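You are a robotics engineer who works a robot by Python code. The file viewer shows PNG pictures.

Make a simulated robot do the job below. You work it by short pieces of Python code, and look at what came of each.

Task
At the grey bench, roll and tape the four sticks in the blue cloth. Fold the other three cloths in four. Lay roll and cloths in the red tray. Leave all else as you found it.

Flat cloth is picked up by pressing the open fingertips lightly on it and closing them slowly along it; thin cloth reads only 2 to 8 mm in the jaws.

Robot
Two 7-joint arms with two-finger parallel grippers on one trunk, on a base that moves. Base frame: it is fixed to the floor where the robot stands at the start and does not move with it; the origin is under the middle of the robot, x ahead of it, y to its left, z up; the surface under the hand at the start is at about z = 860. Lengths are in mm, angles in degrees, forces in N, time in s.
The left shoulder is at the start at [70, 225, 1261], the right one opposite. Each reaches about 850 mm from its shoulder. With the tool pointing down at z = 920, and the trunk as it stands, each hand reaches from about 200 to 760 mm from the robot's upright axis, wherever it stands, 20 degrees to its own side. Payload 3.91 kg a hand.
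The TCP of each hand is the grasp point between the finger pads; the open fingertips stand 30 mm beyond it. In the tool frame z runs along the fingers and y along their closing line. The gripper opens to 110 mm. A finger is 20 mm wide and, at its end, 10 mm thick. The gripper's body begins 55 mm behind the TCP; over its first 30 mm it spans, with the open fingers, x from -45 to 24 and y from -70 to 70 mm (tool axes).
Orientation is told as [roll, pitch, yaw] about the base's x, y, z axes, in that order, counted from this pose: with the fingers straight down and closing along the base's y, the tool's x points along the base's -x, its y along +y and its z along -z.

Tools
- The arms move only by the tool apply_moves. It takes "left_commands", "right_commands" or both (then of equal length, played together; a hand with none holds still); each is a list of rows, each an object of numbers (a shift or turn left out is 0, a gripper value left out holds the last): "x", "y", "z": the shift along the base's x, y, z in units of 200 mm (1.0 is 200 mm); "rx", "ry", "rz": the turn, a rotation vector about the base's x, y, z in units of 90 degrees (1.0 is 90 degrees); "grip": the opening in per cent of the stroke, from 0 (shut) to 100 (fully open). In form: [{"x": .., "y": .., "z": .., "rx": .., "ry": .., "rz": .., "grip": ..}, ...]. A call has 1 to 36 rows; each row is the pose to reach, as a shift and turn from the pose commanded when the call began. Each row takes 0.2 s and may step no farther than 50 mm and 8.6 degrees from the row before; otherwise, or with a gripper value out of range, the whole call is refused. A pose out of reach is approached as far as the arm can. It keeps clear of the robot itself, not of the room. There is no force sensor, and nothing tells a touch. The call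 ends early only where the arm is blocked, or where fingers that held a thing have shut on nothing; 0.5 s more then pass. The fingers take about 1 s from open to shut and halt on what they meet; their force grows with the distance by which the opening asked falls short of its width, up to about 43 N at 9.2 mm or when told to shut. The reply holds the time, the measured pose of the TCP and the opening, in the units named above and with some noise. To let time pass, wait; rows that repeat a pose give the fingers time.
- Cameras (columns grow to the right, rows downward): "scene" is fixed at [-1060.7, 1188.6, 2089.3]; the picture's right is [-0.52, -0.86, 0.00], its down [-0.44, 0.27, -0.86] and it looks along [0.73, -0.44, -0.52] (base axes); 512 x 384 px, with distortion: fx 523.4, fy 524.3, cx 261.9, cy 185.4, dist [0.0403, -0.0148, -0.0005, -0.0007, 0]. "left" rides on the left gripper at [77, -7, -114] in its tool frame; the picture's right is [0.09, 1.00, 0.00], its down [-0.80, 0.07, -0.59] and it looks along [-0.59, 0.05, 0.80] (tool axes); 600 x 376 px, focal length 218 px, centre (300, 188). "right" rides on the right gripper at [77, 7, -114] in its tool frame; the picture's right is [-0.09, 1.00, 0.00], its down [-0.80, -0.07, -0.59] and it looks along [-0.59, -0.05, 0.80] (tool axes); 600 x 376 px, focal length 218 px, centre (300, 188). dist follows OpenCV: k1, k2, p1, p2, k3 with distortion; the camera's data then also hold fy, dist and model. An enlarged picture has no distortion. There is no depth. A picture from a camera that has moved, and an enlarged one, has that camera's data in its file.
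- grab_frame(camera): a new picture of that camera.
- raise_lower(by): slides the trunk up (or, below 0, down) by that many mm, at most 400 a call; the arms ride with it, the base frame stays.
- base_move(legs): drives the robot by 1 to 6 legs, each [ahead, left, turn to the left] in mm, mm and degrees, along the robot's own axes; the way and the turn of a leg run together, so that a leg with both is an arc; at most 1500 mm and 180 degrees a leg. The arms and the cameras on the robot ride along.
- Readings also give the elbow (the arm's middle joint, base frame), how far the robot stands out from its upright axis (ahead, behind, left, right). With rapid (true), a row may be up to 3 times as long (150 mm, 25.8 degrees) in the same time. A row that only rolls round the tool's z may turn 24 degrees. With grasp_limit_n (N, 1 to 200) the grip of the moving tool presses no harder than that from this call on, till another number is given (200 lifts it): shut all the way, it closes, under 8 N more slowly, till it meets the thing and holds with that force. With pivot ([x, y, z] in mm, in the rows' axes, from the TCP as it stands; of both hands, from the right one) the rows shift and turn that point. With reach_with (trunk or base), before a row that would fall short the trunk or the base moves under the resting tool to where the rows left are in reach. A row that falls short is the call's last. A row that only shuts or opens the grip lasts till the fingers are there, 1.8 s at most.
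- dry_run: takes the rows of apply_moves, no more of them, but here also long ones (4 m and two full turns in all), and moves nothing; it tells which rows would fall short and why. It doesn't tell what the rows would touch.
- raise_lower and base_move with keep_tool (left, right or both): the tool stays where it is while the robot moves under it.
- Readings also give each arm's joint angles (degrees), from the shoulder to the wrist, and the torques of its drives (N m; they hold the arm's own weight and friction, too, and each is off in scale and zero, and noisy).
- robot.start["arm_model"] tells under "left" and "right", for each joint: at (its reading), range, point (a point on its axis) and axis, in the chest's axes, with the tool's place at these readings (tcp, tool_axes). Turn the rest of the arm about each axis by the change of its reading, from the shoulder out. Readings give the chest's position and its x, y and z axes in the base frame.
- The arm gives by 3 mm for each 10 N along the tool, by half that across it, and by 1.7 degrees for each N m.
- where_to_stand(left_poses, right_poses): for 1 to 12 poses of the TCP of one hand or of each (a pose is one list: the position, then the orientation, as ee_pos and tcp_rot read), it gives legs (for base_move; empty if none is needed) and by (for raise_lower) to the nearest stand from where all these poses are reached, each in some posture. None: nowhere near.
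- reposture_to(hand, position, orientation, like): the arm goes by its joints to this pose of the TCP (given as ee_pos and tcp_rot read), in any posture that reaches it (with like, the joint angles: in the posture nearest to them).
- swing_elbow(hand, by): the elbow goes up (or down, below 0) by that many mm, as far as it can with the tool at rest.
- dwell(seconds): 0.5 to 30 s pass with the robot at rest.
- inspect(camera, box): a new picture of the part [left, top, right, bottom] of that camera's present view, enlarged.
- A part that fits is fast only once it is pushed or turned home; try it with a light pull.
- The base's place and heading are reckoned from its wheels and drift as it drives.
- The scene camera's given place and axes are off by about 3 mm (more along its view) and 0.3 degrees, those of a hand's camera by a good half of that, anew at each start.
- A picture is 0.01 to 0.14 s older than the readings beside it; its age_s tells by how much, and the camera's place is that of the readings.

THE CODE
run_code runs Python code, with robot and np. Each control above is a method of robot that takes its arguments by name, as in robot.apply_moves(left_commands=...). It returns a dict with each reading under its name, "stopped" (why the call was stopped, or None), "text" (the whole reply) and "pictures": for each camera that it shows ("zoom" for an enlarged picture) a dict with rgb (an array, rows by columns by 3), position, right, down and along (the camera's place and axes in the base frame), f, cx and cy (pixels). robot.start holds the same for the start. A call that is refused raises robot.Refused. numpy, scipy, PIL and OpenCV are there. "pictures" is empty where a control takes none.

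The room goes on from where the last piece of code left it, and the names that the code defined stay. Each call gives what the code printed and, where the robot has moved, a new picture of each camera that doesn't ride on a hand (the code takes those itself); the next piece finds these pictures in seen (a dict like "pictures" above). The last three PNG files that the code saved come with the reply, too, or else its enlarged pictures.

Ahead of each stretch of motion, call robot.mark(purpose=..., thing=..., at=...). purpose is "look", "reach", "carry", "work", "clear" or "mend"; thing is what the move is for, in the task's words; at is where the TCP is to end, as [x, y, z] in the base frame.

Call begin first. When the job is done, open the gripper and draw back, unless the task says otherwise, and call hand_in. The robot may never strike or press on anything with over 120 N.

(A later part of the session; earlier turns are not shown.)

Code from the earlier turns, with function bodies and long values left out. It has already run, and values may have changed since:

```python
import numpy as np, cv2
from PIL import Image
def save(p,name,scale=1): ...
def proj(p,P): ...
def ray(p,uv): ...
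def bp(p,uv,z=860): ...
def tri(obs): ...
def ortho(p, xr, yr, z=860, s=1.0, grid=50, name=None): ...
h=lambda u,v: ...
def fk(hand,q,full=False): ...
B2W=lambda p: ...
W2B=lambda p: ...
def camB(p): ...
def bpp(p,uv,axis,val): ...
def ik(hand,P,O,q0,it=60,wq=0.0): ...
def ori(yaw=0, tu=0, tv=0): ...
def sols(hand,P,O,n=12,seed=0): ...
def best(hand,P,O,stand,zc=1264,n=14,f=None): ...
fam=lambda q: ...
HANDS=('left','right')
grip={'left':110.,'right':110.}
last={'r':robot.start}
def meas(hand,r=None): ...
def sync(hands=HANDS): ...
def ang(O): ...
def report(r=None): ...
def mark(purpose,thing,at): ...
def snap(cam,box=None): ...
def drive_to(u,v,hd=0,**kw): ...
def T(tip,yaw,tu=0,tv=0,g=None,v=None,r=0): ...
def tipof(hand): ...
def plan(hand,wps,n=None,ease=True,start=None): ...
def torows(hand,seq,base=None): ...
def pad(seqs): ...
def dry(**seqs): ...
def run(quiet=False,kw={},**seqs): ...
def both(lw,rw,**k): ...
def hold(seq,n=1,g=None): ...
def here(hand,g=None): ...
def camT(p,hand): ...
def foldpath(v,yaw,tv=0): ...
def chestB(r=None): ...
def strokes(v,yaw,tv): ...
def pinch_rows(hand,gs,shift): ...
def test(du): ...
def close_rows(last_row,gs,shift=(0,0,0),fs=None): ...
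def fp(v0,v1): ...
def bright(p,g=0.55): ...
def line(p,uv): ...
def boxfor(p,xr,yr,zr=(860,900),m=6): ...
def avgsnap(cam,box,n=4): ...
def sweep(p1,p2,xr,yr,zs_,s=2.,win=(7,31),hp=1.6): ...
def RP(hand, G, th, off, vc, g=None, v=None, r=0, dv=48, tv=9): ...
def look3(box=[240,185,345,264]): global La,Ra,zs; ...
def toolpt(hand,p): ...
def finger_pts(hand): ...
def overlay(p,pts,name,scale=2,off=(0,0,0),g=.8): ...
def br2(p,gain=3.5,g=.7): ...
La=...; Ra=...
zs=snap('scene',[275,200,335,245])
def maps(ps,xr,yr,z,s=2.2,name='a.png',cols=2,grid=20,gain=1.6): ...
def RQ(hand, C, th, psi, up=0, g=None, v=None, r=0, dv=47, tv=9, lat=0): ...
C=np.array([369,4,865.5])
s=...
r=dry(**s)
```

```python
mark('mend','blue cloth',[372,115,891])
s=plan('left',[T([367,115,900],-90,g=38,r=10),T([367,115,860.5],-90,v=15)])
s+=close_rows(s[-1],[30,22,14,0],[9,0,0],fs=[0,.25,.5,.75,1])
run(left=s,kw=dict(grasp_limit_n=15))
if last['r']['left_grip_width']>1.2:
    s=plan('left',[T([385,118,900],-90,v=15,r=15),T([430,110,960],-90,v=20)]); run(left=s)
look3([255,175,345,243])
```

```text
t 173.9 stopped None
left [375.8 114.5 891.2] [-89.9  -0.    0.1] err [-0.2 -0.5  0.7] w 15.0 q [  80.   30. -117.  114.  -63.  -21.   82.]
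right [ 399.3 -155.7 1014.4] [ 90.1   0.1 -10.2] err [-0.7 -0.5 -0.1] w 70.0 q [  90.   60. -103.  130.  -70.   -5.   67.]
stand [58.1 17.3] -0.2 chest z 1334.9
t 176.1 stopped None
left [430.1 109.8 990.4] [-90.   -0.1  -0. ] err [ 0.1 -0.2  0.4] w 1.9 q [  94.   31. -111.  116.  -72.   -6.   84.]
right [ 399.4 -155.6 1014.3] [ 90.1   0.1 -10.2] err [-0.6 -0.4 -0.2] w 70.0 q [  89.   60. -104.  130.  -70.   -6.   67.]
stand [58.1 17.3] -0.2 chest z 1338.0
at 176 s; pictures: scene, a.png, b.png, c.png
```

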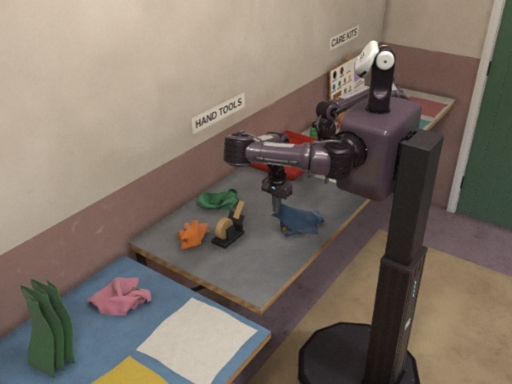

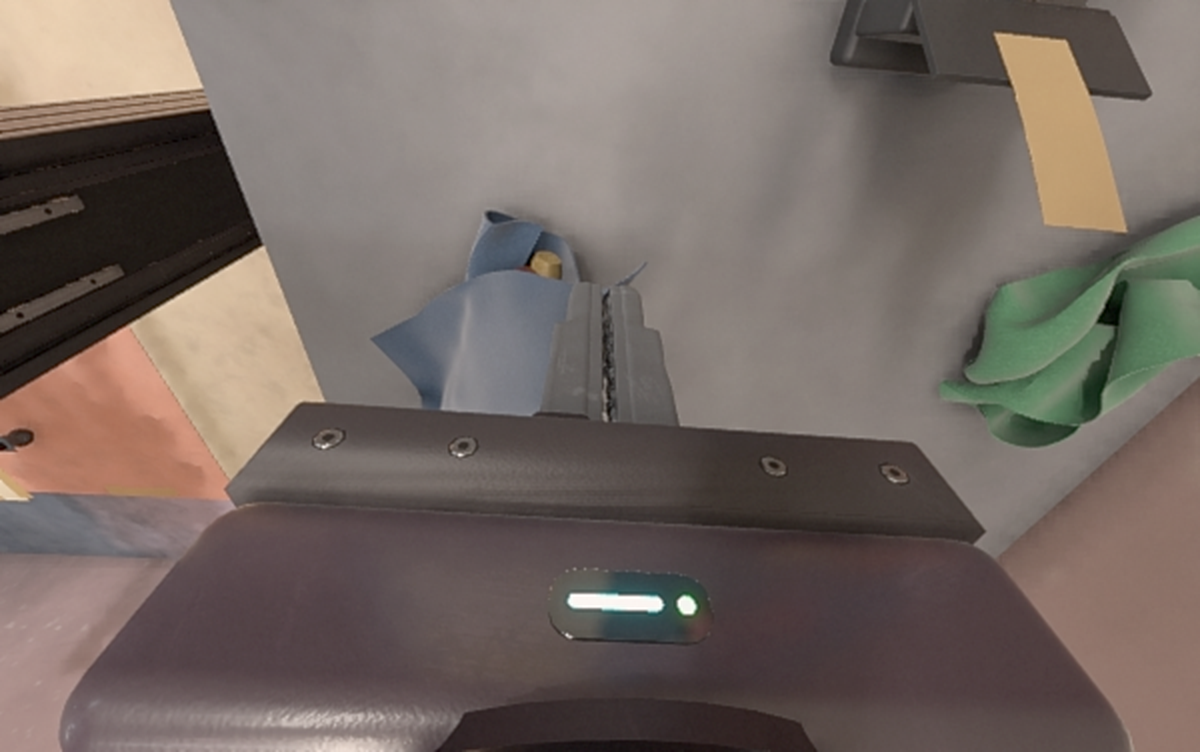

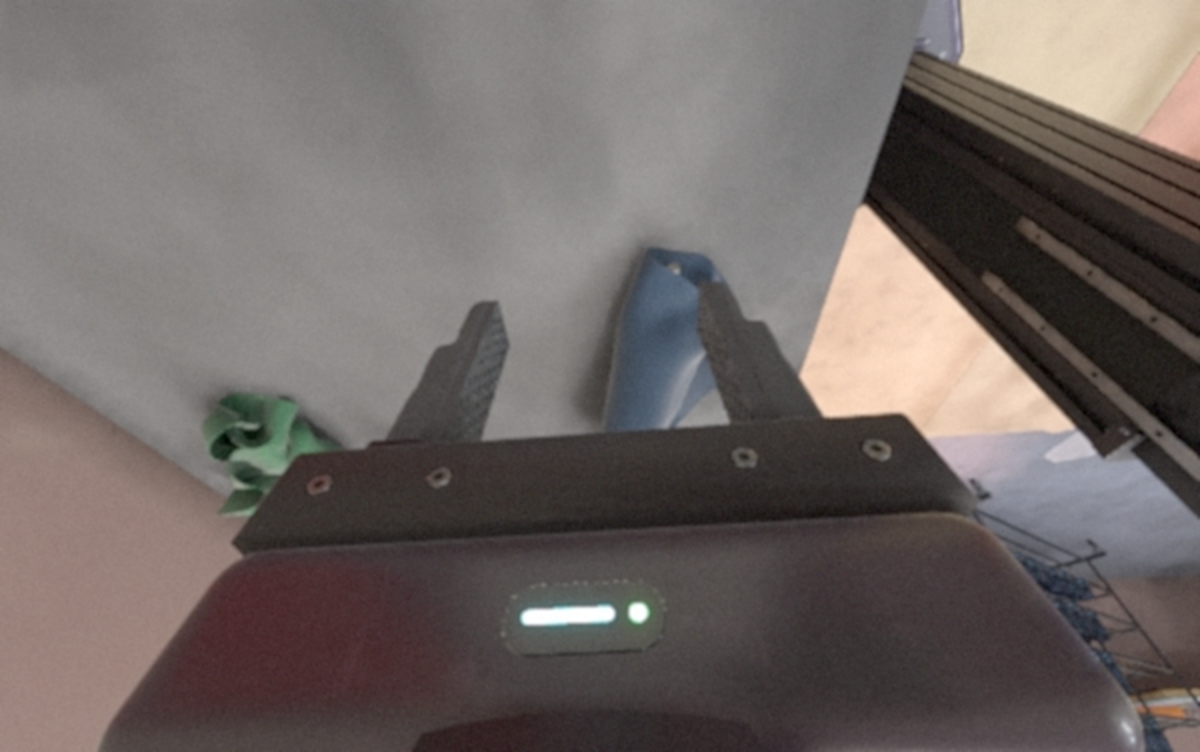

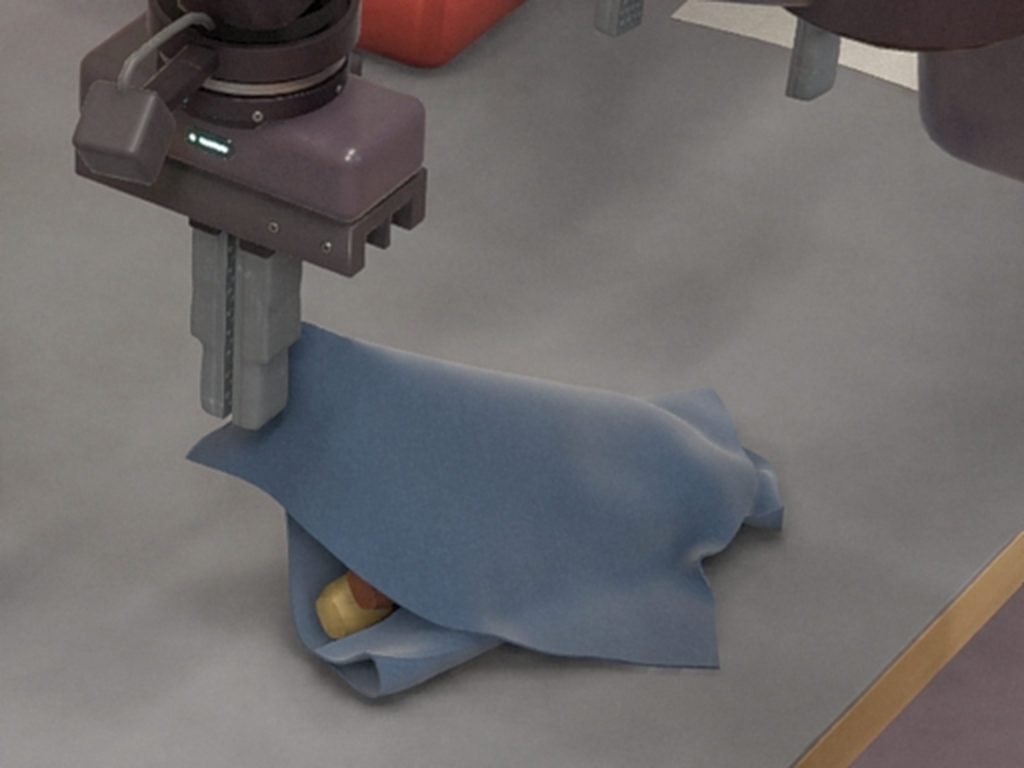

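```python
print('corner',tri([(La,h(373,339)),(zs,h(718,666))]))
print('hem',tri([(La,h(440,293)),(zs,h(520,648))]))
print('side',tri([(La,h(418,385)),(zs,h(703,572))]))
print('left corner',tri([(La,h(646,262)),(zs,h(188,458))]))
print('yellow',tri([(La,h(546,257)),(zs,h(334,618))]))
zl=snap('left',[170,90,340,210]); Image.fromarray(br2(zl,1.6,.65)).resize((1200,752),Image.LANCZOS).save('a.png')
maps([La,zs,Ra],(250,450),(-130,150),863,s=2.1,name='b.png')
```

```text
corner (array([287.8,  23.4, 863.1]), [array([-0.5,  1. ]), array([-1.6,  1.6])])
hem (array([340.8,  68.5, 876.7]), [array([-0.2,  0.3]), array([-0.7,  0.5])])
side (array([313.8,  -8.1, 871.9]), [array([-1.1,  2.5]), array([-3.4,  4.2])])
left corner (array([444.2, 123.7, 946.7]), [array([-1.8,  1.2]), array([-2.4,  0.4])])
yellow (array([400.6,  96.2, 880.9]), [array([-0.9,  0.9]), array([-2. ,  0.8])])
at 176 s; pictures: a.png, b.png
```

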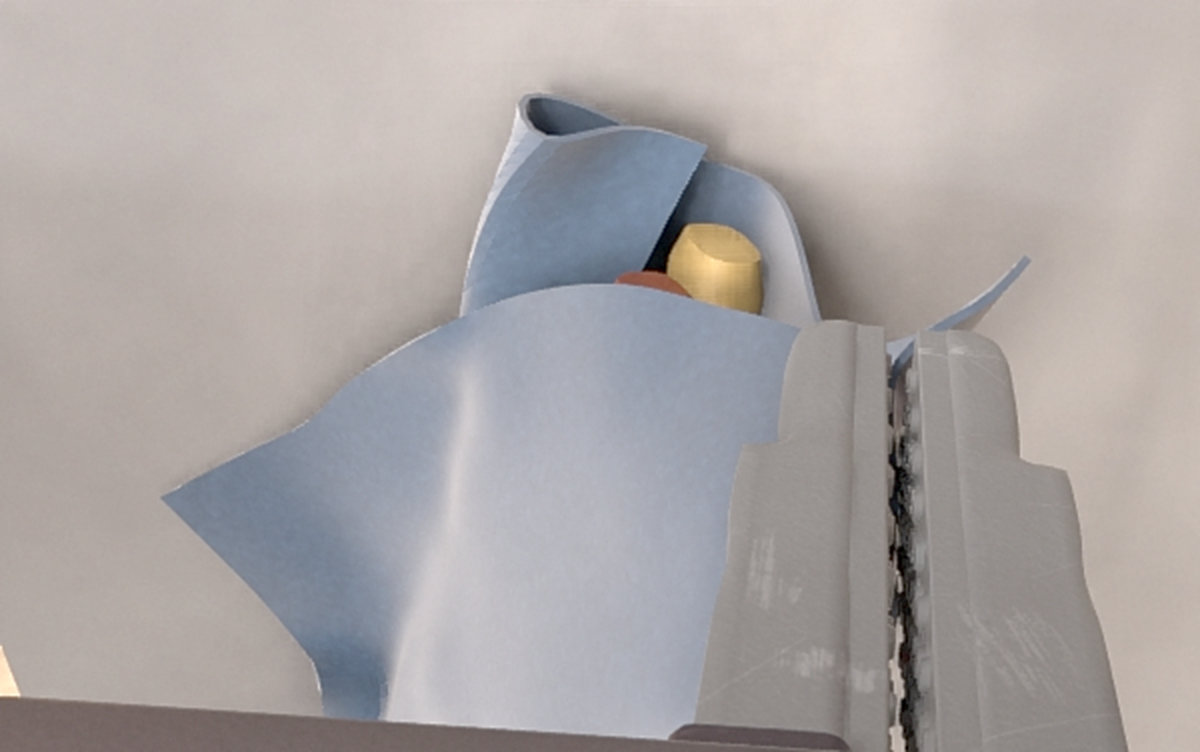

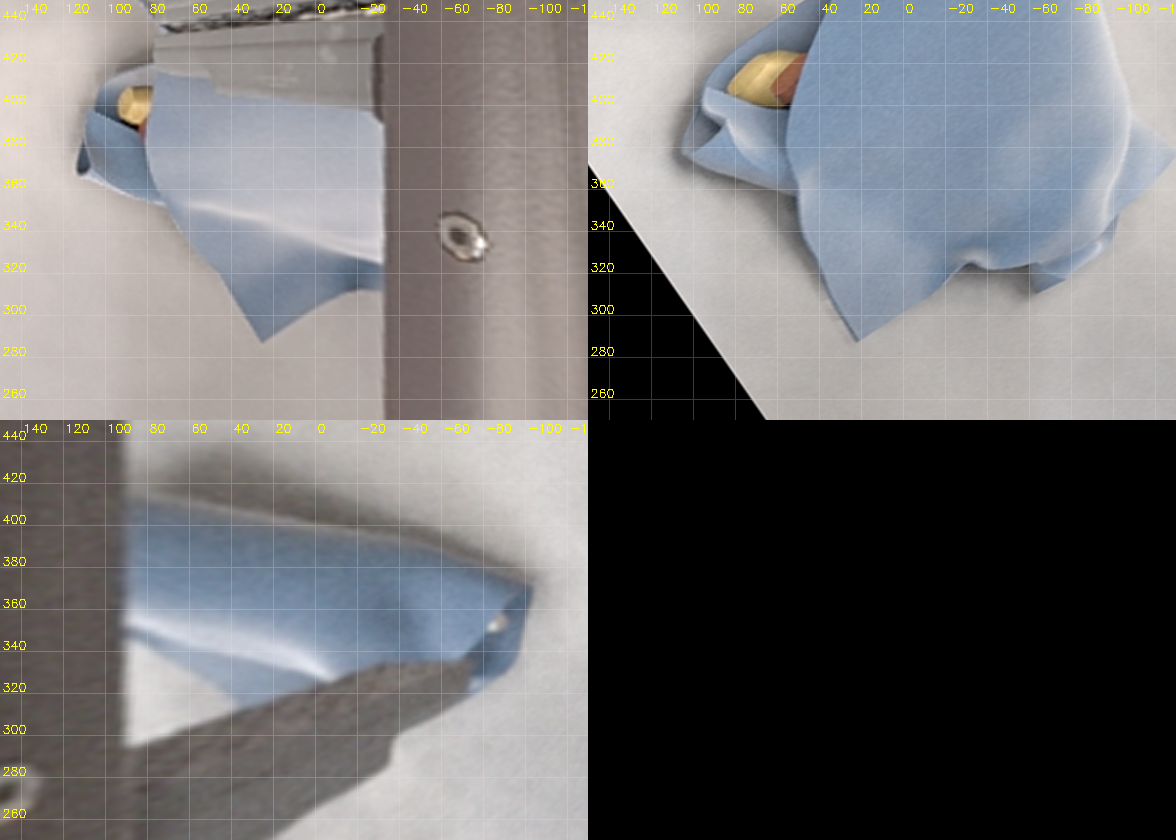

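```python
mark('mend','blue cloth',[313,18,890])
s=plan('right',[T([345,-50,965],135,0,-4,g=58,r=30),T([312,18,915],180,0,0,r=15),T([313,18,859.3],180,v=15)])
s+=close_rows(s[-1],[48,38,28,19,12,0])
r=dry(right=s)
if 'every row' in r['text']:
    run(right=s,kw=dict(grasp_limit_n=15)); look3([255,175,345,243])
```

```text
23 rows: every row is in reach
t 185.1 stopped None
left [429.7 110.7 989.7] [-89.9  -0.1   0.1] err [-0.3  0.7 -0.3] w 1.9 q [  94.   31. -111.  116.  -72.   -6.   84.]
right [312.7  18.9 891.2] [179.9  -0.2   0. ] err [-0.3  0.9  1.9] w 3.0 q [  82.    4. -121.  112.  -63.  -20.   15.]
stand [58.1 17.3] -0.2 chest z 1335.2
at 185 s; pictures: scene, a.png, b.png, c.png
```

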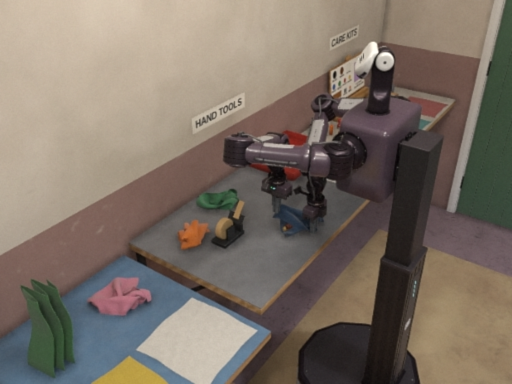

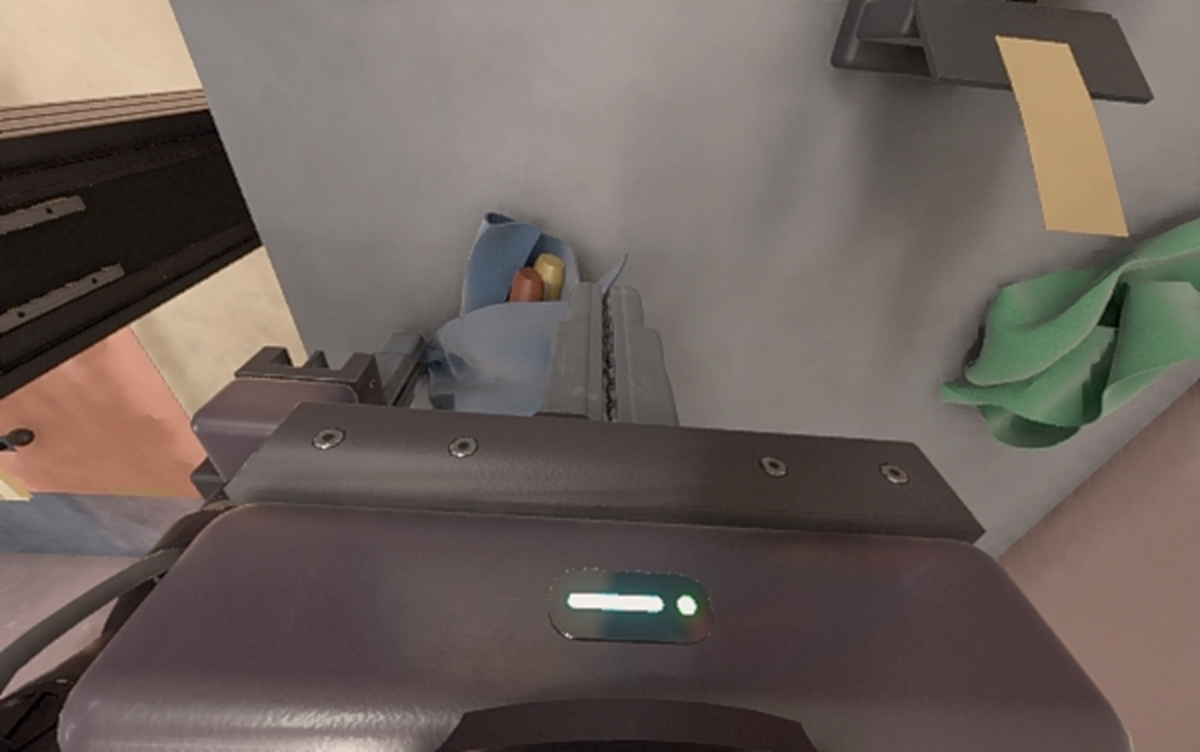

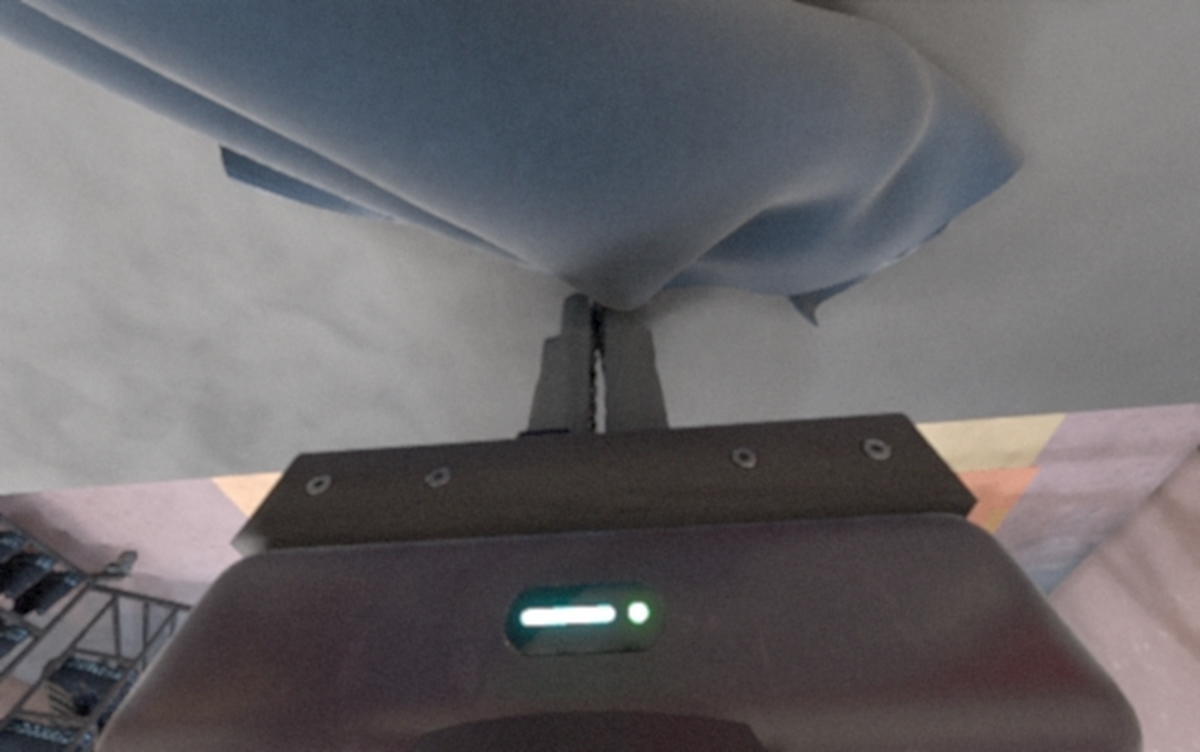

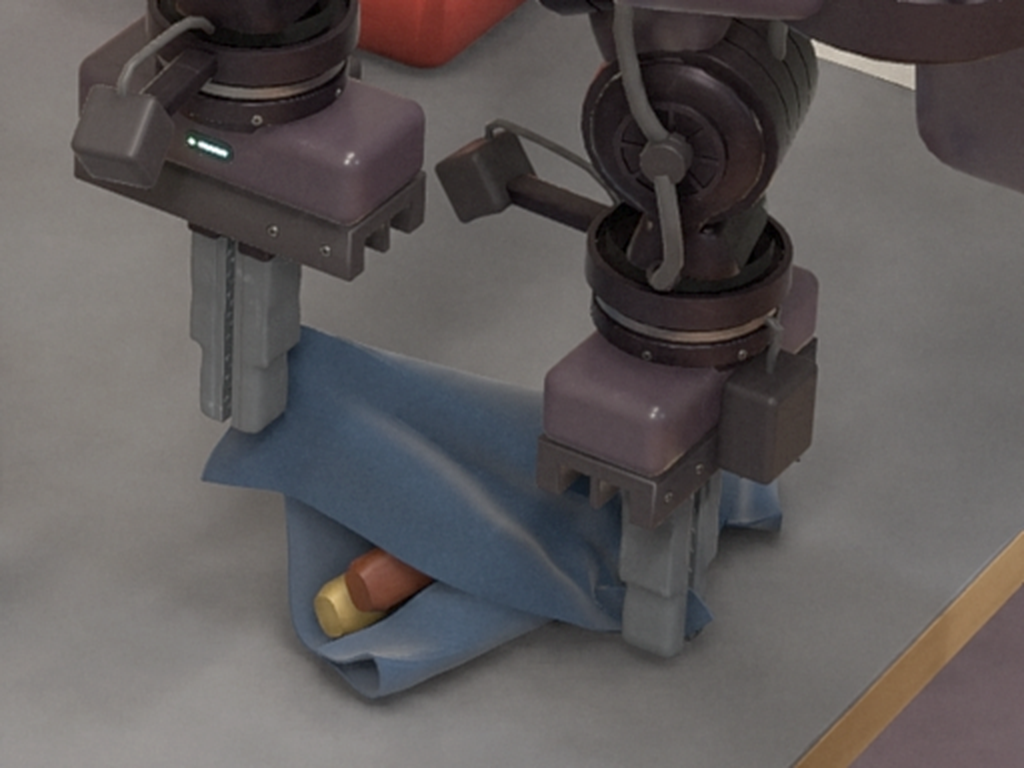

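```python
mark('mend','blue cloth',[470,5,1030])
s=both([T([440,105,975],-90,v=12,r=10),T([470,92,1005],-90,v=15)],[T([322,-5,925],180,v=25,r=25),T([385,-60,985],180,v=25,r=30),T([465,-82,1005],180,v=25)])
d=[np.linalg.norm(a[0]-b[0]) for a,b in zip(s['left'],s['right'])]; print(np.round(d))
r=dry(**s)
if 'every row' in r['text']:
    run(**s); look3([245,160,345,243])
```

```text
[176. 171. 168. 165. 165. 166. 169. 171. 171. 171. 172. 174.]
12 rows: every row is in reach
t 187.9 stopped None
left [ 470.    92.  1035.1] [-89.9  -0.1   0.1] err [0.  0.  0.1] w 1.9 q [ 105.   26. -113.  111.  -69.    6.   84.]
right [ 464.3  -82.  1034.9] [179.9   0.1  -0.2] err [-0.7 -0.  -0.1] w 3.0 q [ 103.   30. -112.  113.  -71.    4.   -8.]
stand [58.1 17.3] -0.2 chest z 1335.3
at 189 s; pictures: scene, a.png, b.png, c.png
```

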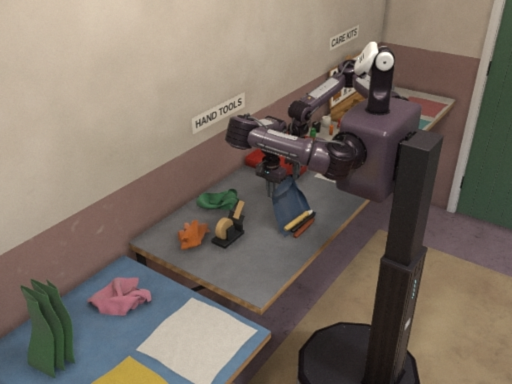

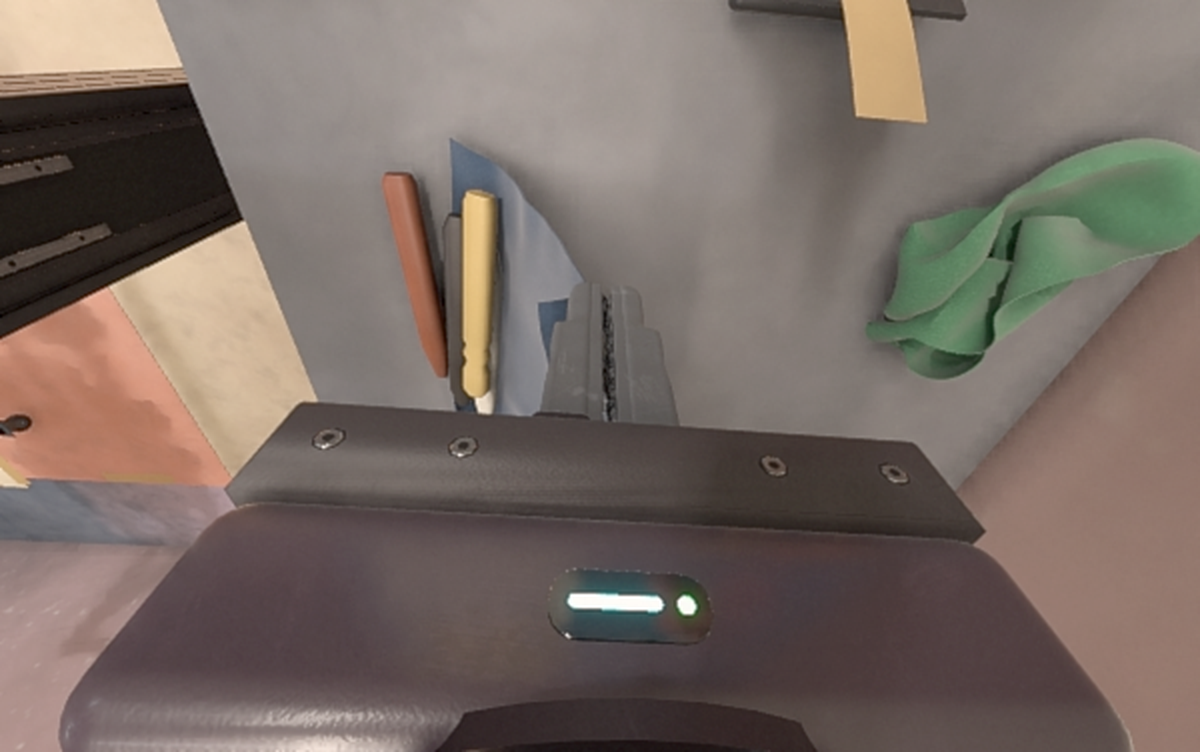

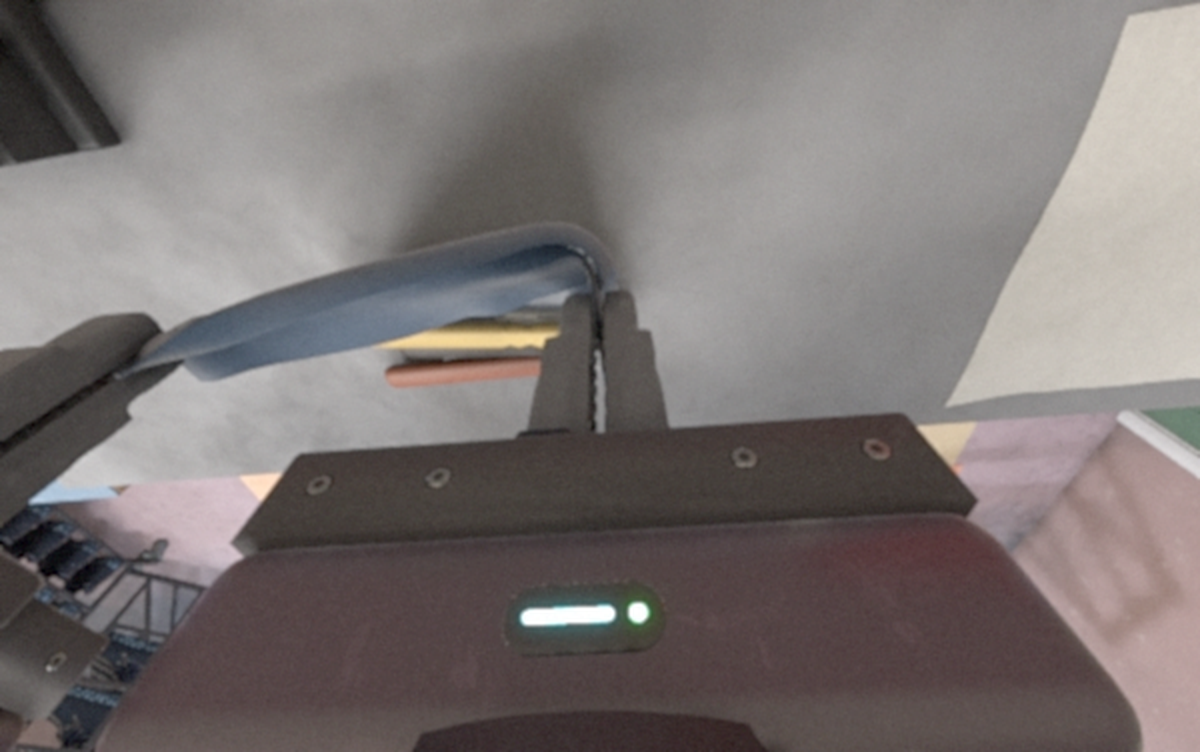

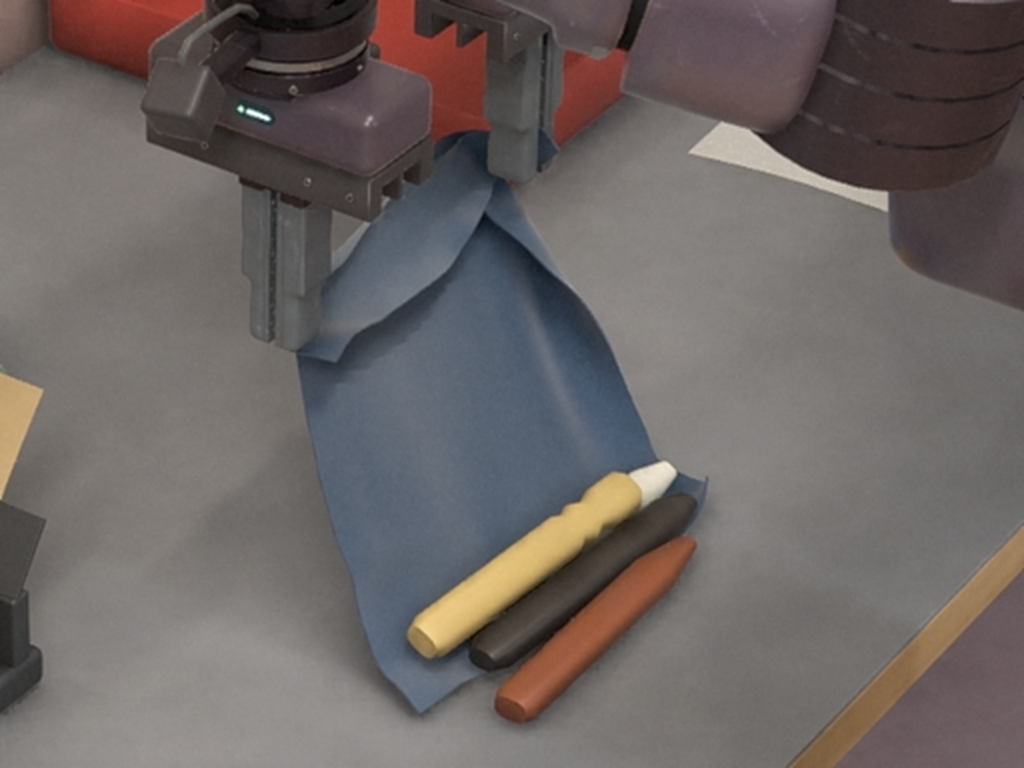

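```python
mark('mend','blue cloth',[500,5,1185])
s=both([T([445,95,1075],-90,v=15,r=15),T([440,95,1150],-90,v=18,r=15),T([530,95,1160],-90,v=30)],[T([435,-83,1075],180,v=15,r=15),T([435,-83,1150],180,v=18,r=15),T([525,-83,1160],180,v=30)])
r=dry(**s)
if 'every row' in r['text']:
    run(**s); look3([235,130,345,243])
```

```text
13 rows: every row is in reach
t 192.0 stopped None
left [ 530.    95.1 1190.5] [-89.9  -0.1   0.3] err [-0.   0.1  0.5] w 1.9 q [ 131.   20. -120.  101.  -69.   34.   77.]
right [ 524.5  -82.4 1190.2] [-179.9    0.1   -0.2] err [-0.5  0.6  0.2] w 3.1 q [ 130.   24. -119.  103.  -71.   33.  -15.]
stand [58.1 17.3] -0.2 chest z 1335.3
at 194 s; pictures: scene, a.png, b.png, c.png
```

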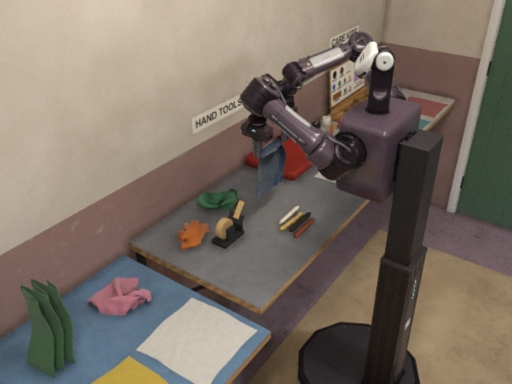

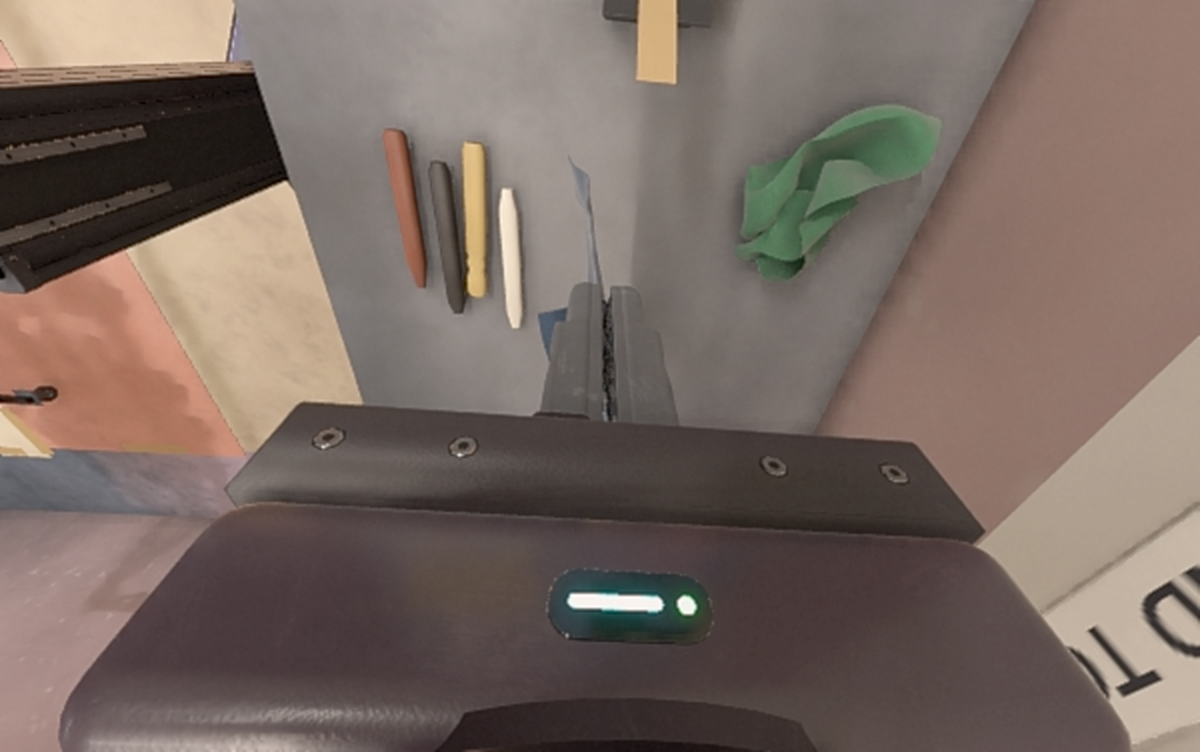

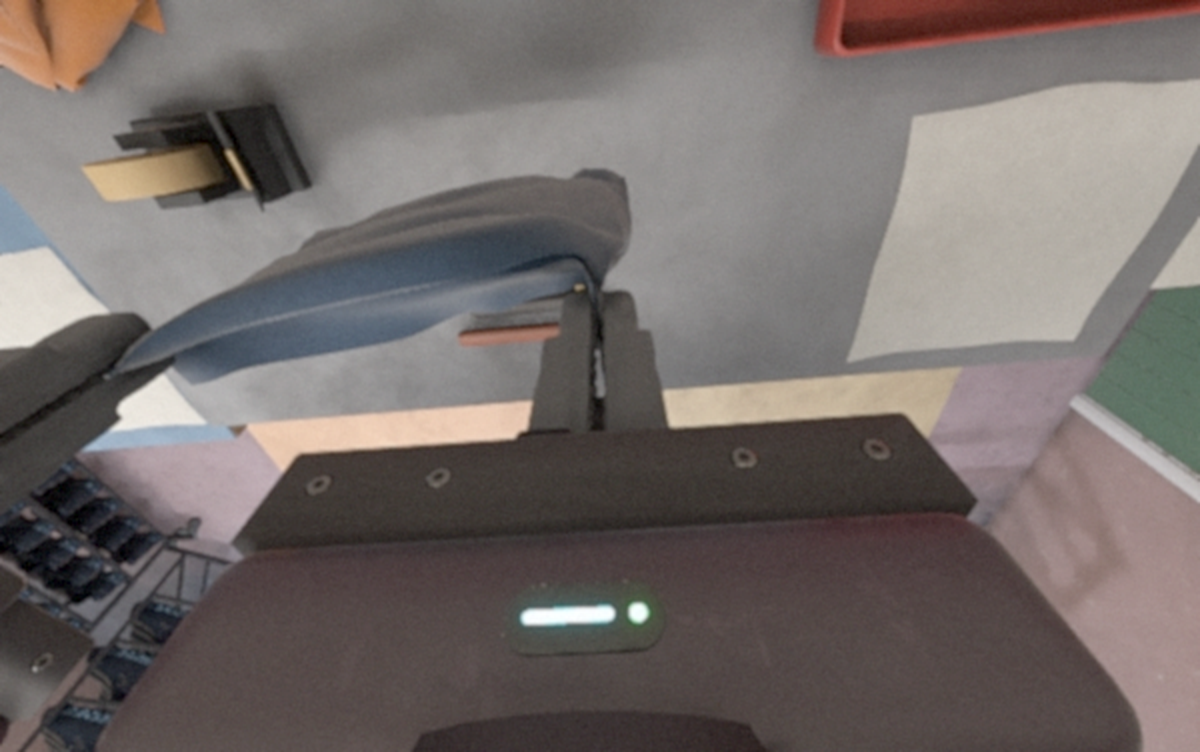

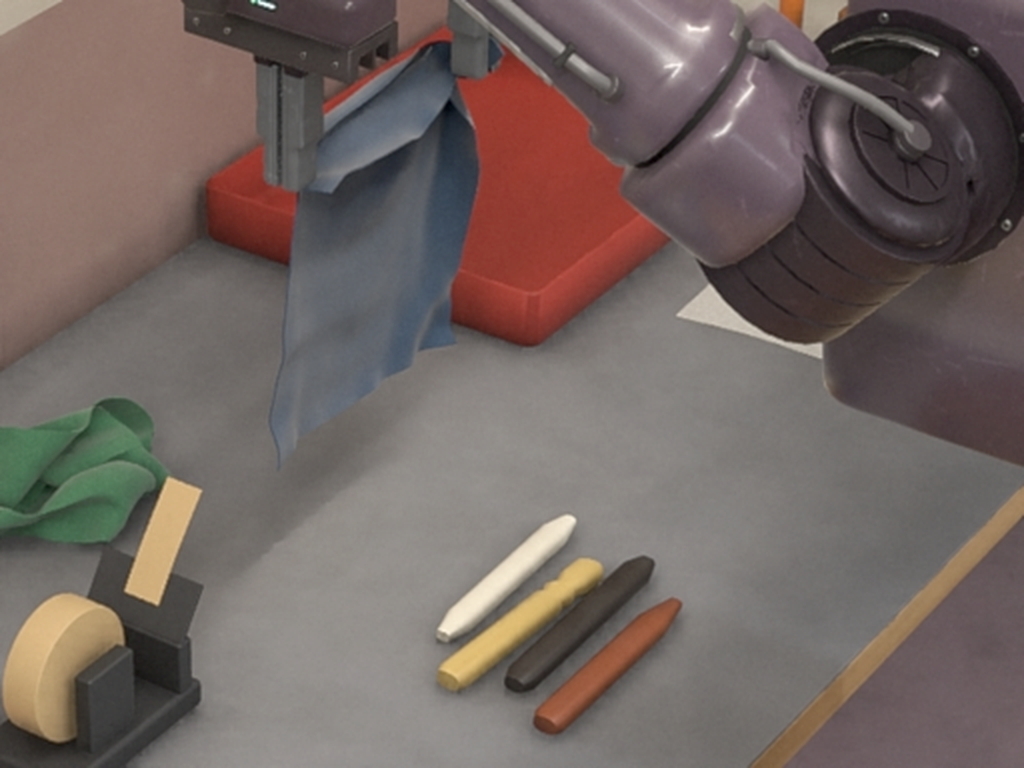

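```python
report()
```

```text
t 192.0 stopped None
left [ 530.    95.1 1190.5] [-89.9  -0.1   0.3] err [-0.   0.1  0.5] w 1.9 q [ 131.   20. -120.  101.  -69.   34.   77.]
right [ 524.5  -82.4 1190.2] [-179.9    0.1   -0.2] err [-0.5  0.6  0.2] w 3.1 q [ 130.   24. -119.  103.  -71.   33.  -15.]
stand [58.1 17.3] -0.2 chest z 1335.3
at 194 s; pictures: none, as the robot has not moved
```

```python
sc=snap('scene'); Image.fromarray(bright(sc,.8)).resize((1280,960),Image.LANCZOS).save('a.png')
La=snap('left'); Ra=snap('right')
Image.fromarray(np.vstack([np.array(Image.fromarray(bright(La,.7)).resize((1200,752),Image.LANCZOS)),np.array(Image.fromarray(bright(Ra,.7)).resize((1200,752),Image.LANCZOS))])).save('b.png')
zs=snap('scene',[215,130,395,265]); Image.fromarray(bright(zs,.8)).resize((1200,900),Image.LANCZOS).save('c.png')
```

```text
at 196 s; pictures: a.png, b.png, c.png
```

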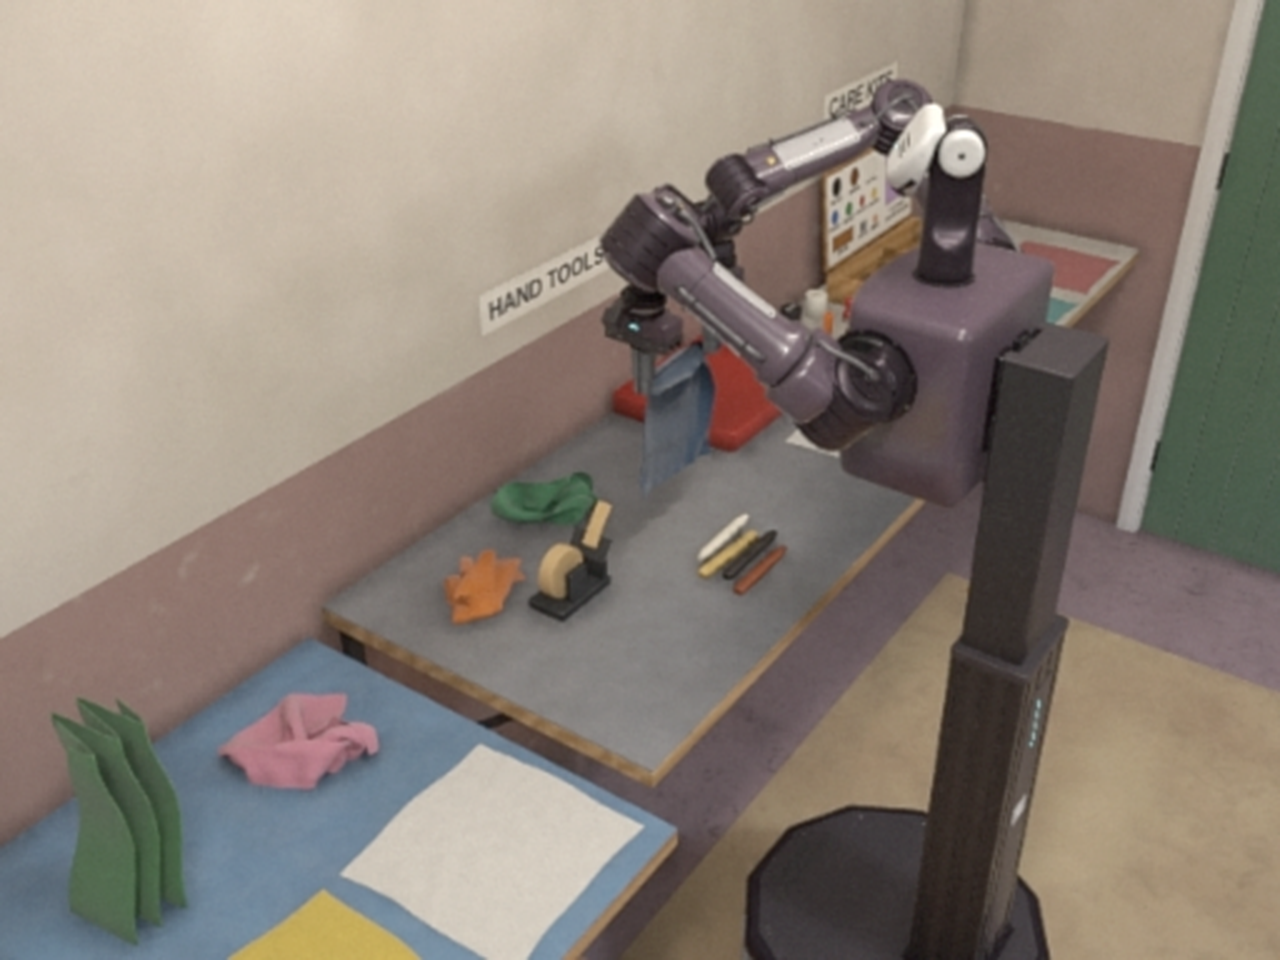

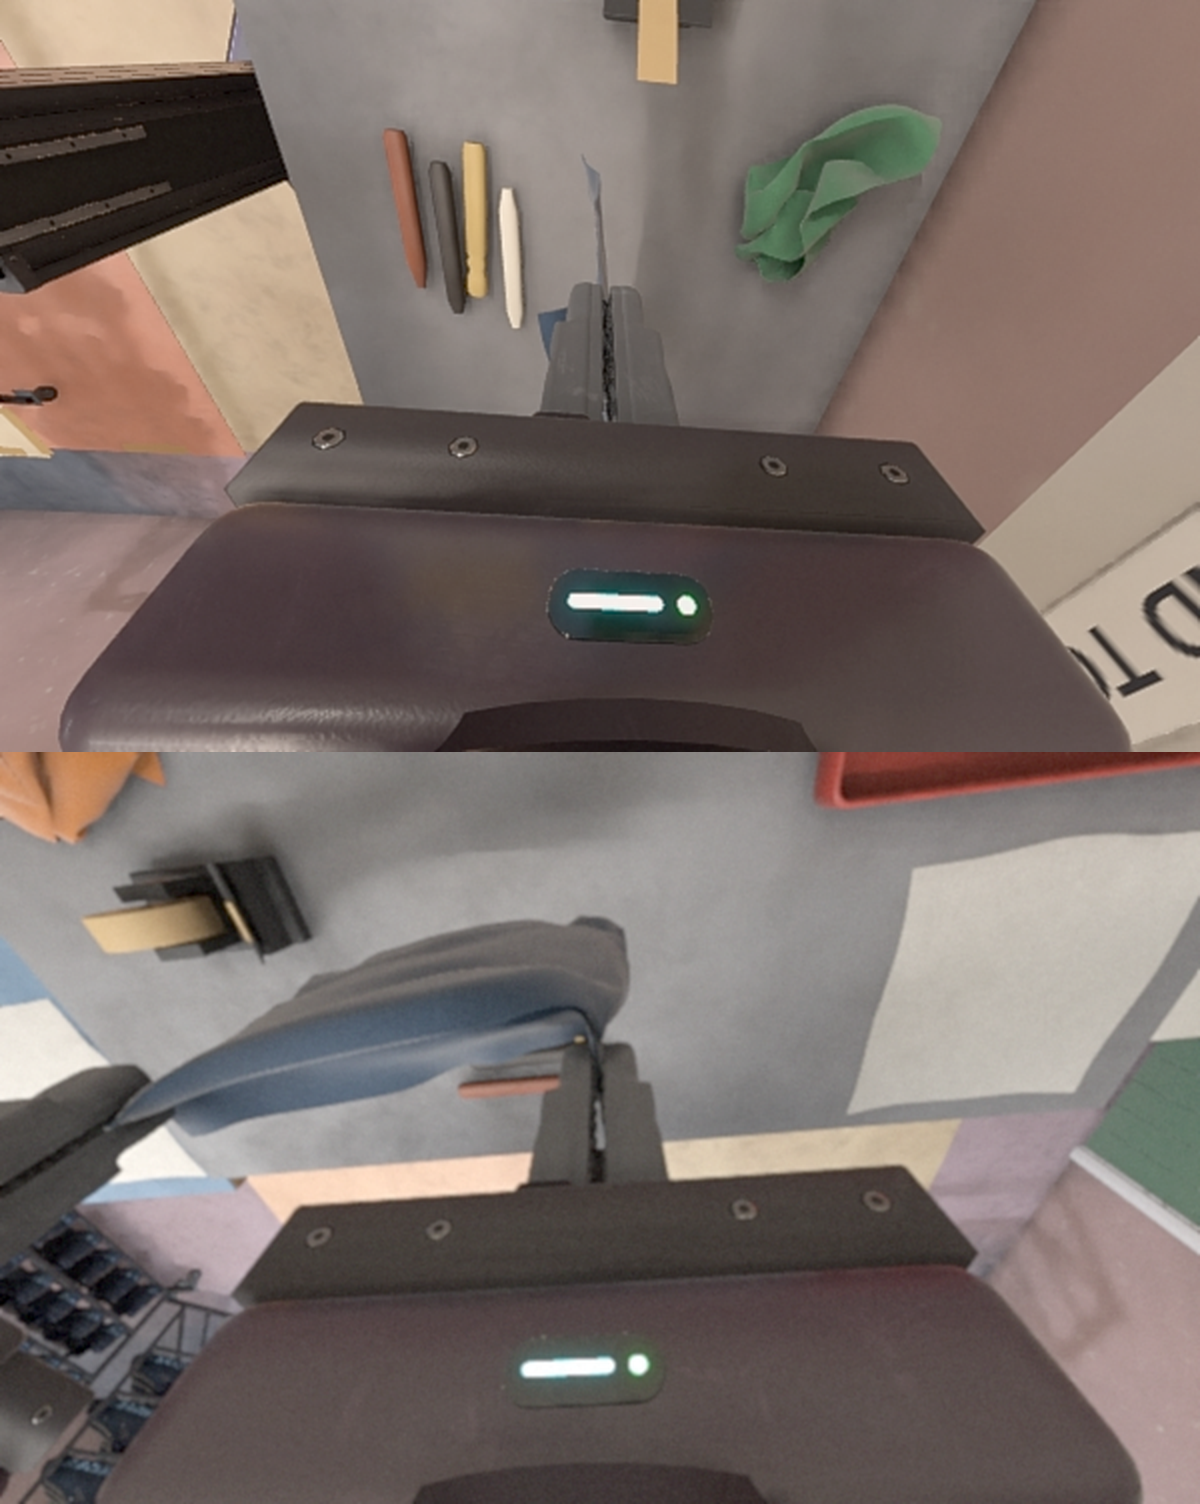

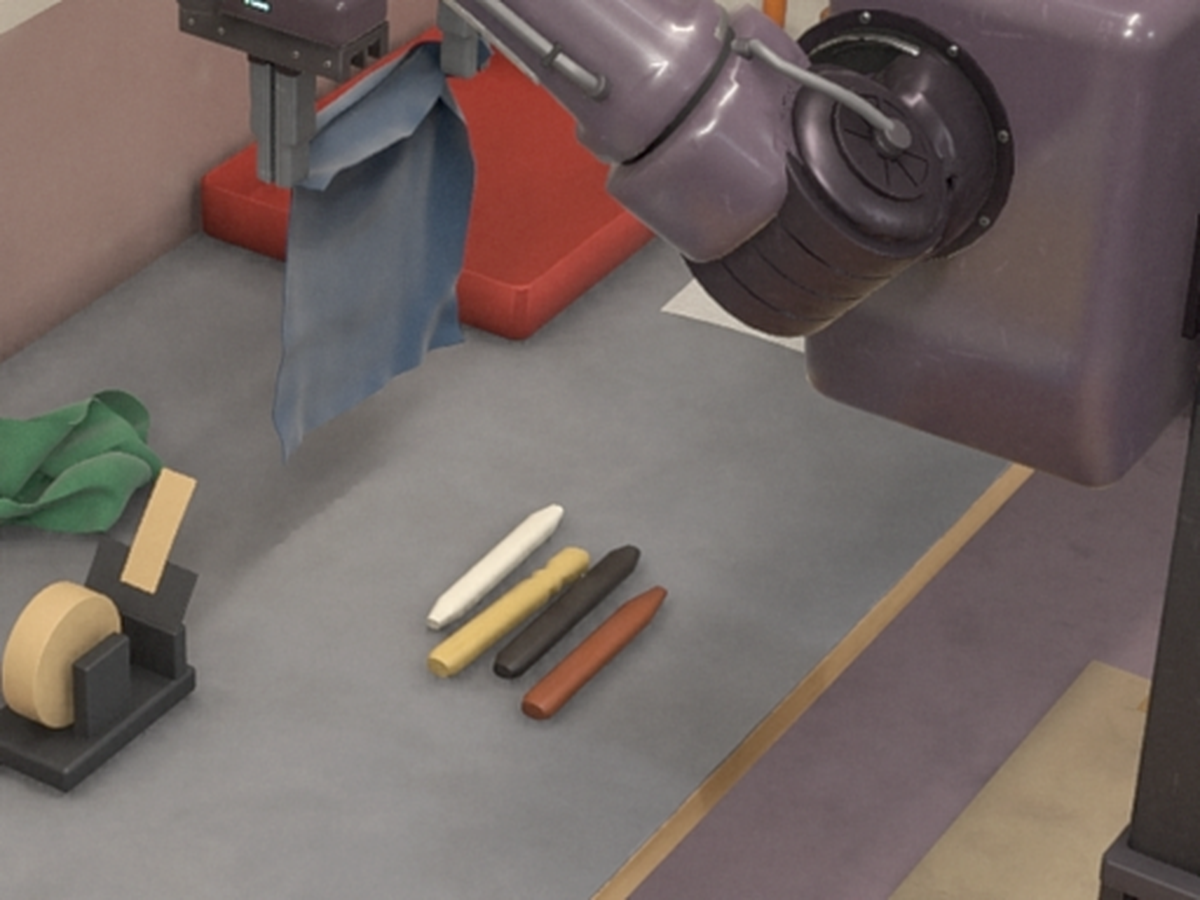

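```python
print(zs['rgb'].shape)
k=zs['rgb'].shape[1]/1200
def zp(u,v): return ((u+.5)*k-.5,(v+.5)*k-.5)
print('BL',tri([(zs,zp(287,462)),(La,h(583,156))]))
for u in (520,530,540,550): print('BR',u,bpp(zs,zp(463,342),0,u))
S={'red':((537,710),(664,592),(395,131),(422,287)),'black':((506,670),(636,550),(438,163),(458,312)),'yellow':((441,667),(584,555),(474,144),(478,296)),'white':((433,623),(560,510),(507,188),(517,327))}
for n,(a,b,c,d) in S.items():
    print(n,'scene',bp(zs,zp(*a),870),bp(zs,zp(*b),870),'left',bp(La,h(*c),872),bp(La,h(*d),872))
maps([La,zs],(240,480),(-140,140),872,s=2.5,name='a.png')
```

```text
(384, 512, 3)
BL (array([514.7, 114.8, 990.4]), [array([-1.9,  0.3]), array([-1.5,  1.2])])
BR 520 [520.  -88.5 971.9]
BR 530 [ 530.  -104.5  960.8]
BR 540 [ 540.  -120.5  949.7]
BR 550 [ 550.  -136.5  938.6]
red scene [347.9  95.1 870. ] [347.7 -52.1 870. ] left [349.9 100.7 872. ] [350.7 -46.8 872. ]
black scene [383.9  71.9 870. ] [385.  -82.1 870. ] left [383.9  78.2 872. ] [385.9 -73.9 872. ]
yellow scene [417.1  91.3 870. ] [408.7 -58.8 870. ] left [417.6  96.6 872. ] [409.6 -52.2 872. ]
white scene [445.7  56.2 870. ] [447.6 -93.8 870. ] left [445.3  62.2 872. ] [450.9 -87.5 872. ]
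at 196 s; pictures: a.png
```

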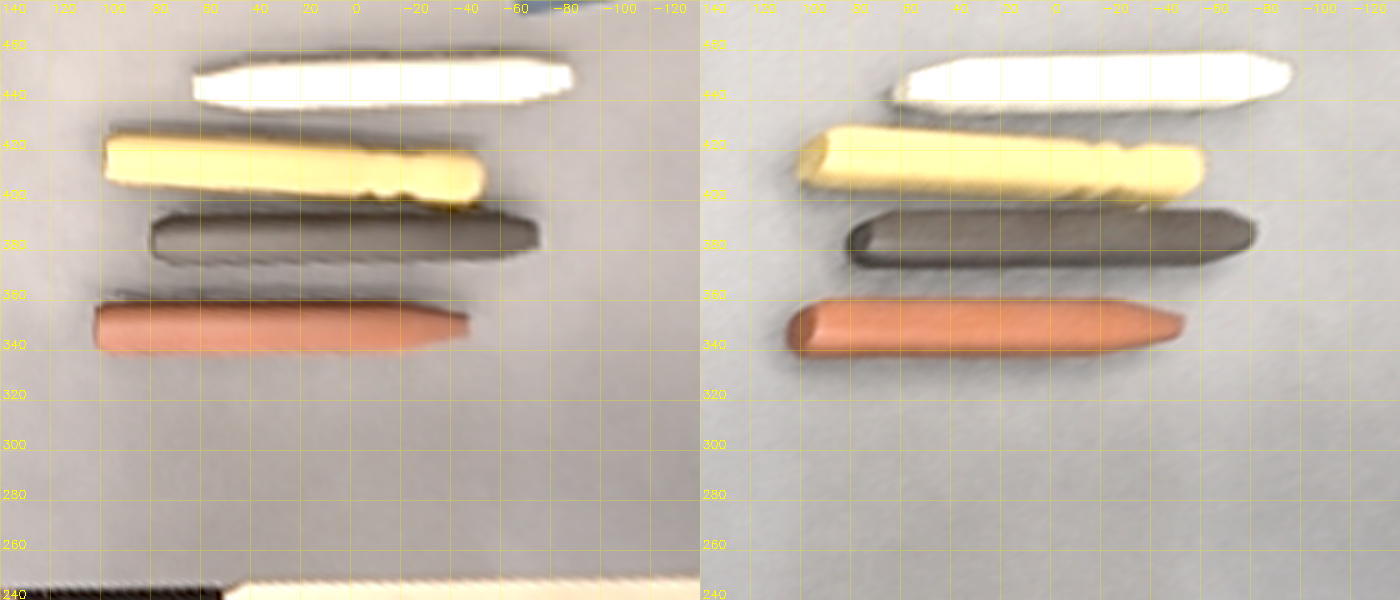

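```python
z1=avgsnap('scene',[245,130,305,205]) if 'avgsnap' in globals() else None
Image.fromarray(bright(z1,.7)).resize((z1['rgb'].shape[1]*2,z1['rgb'].shape[0]*2),Image.LANCZOS).save('a.png')
z2=snap('right',[30,60,340,230]); Image.fromarray(bright(z2,.6)).resize((z2['rgb'].shape[1]*2,z2['rgb'].shape[0]*2),Image.LANCZOS).save('b.png')
z3=snap('left',[230,60,380,200]); Image.fromarray(bright(z3,.6)).resize((z3['rgb'].shape[1]*2,z3['rgb'].shape[0]*2),Image.LANCZOS).save('c.png')
print(z1['rgb'].shape,z2['rgb'].shape,z3['rgb'].shape)
```

```text
(384, 512, 3) (376, 600, 3) (376, 600, 3)
at 196 s; pictures: a.png, b.png, c.png
```

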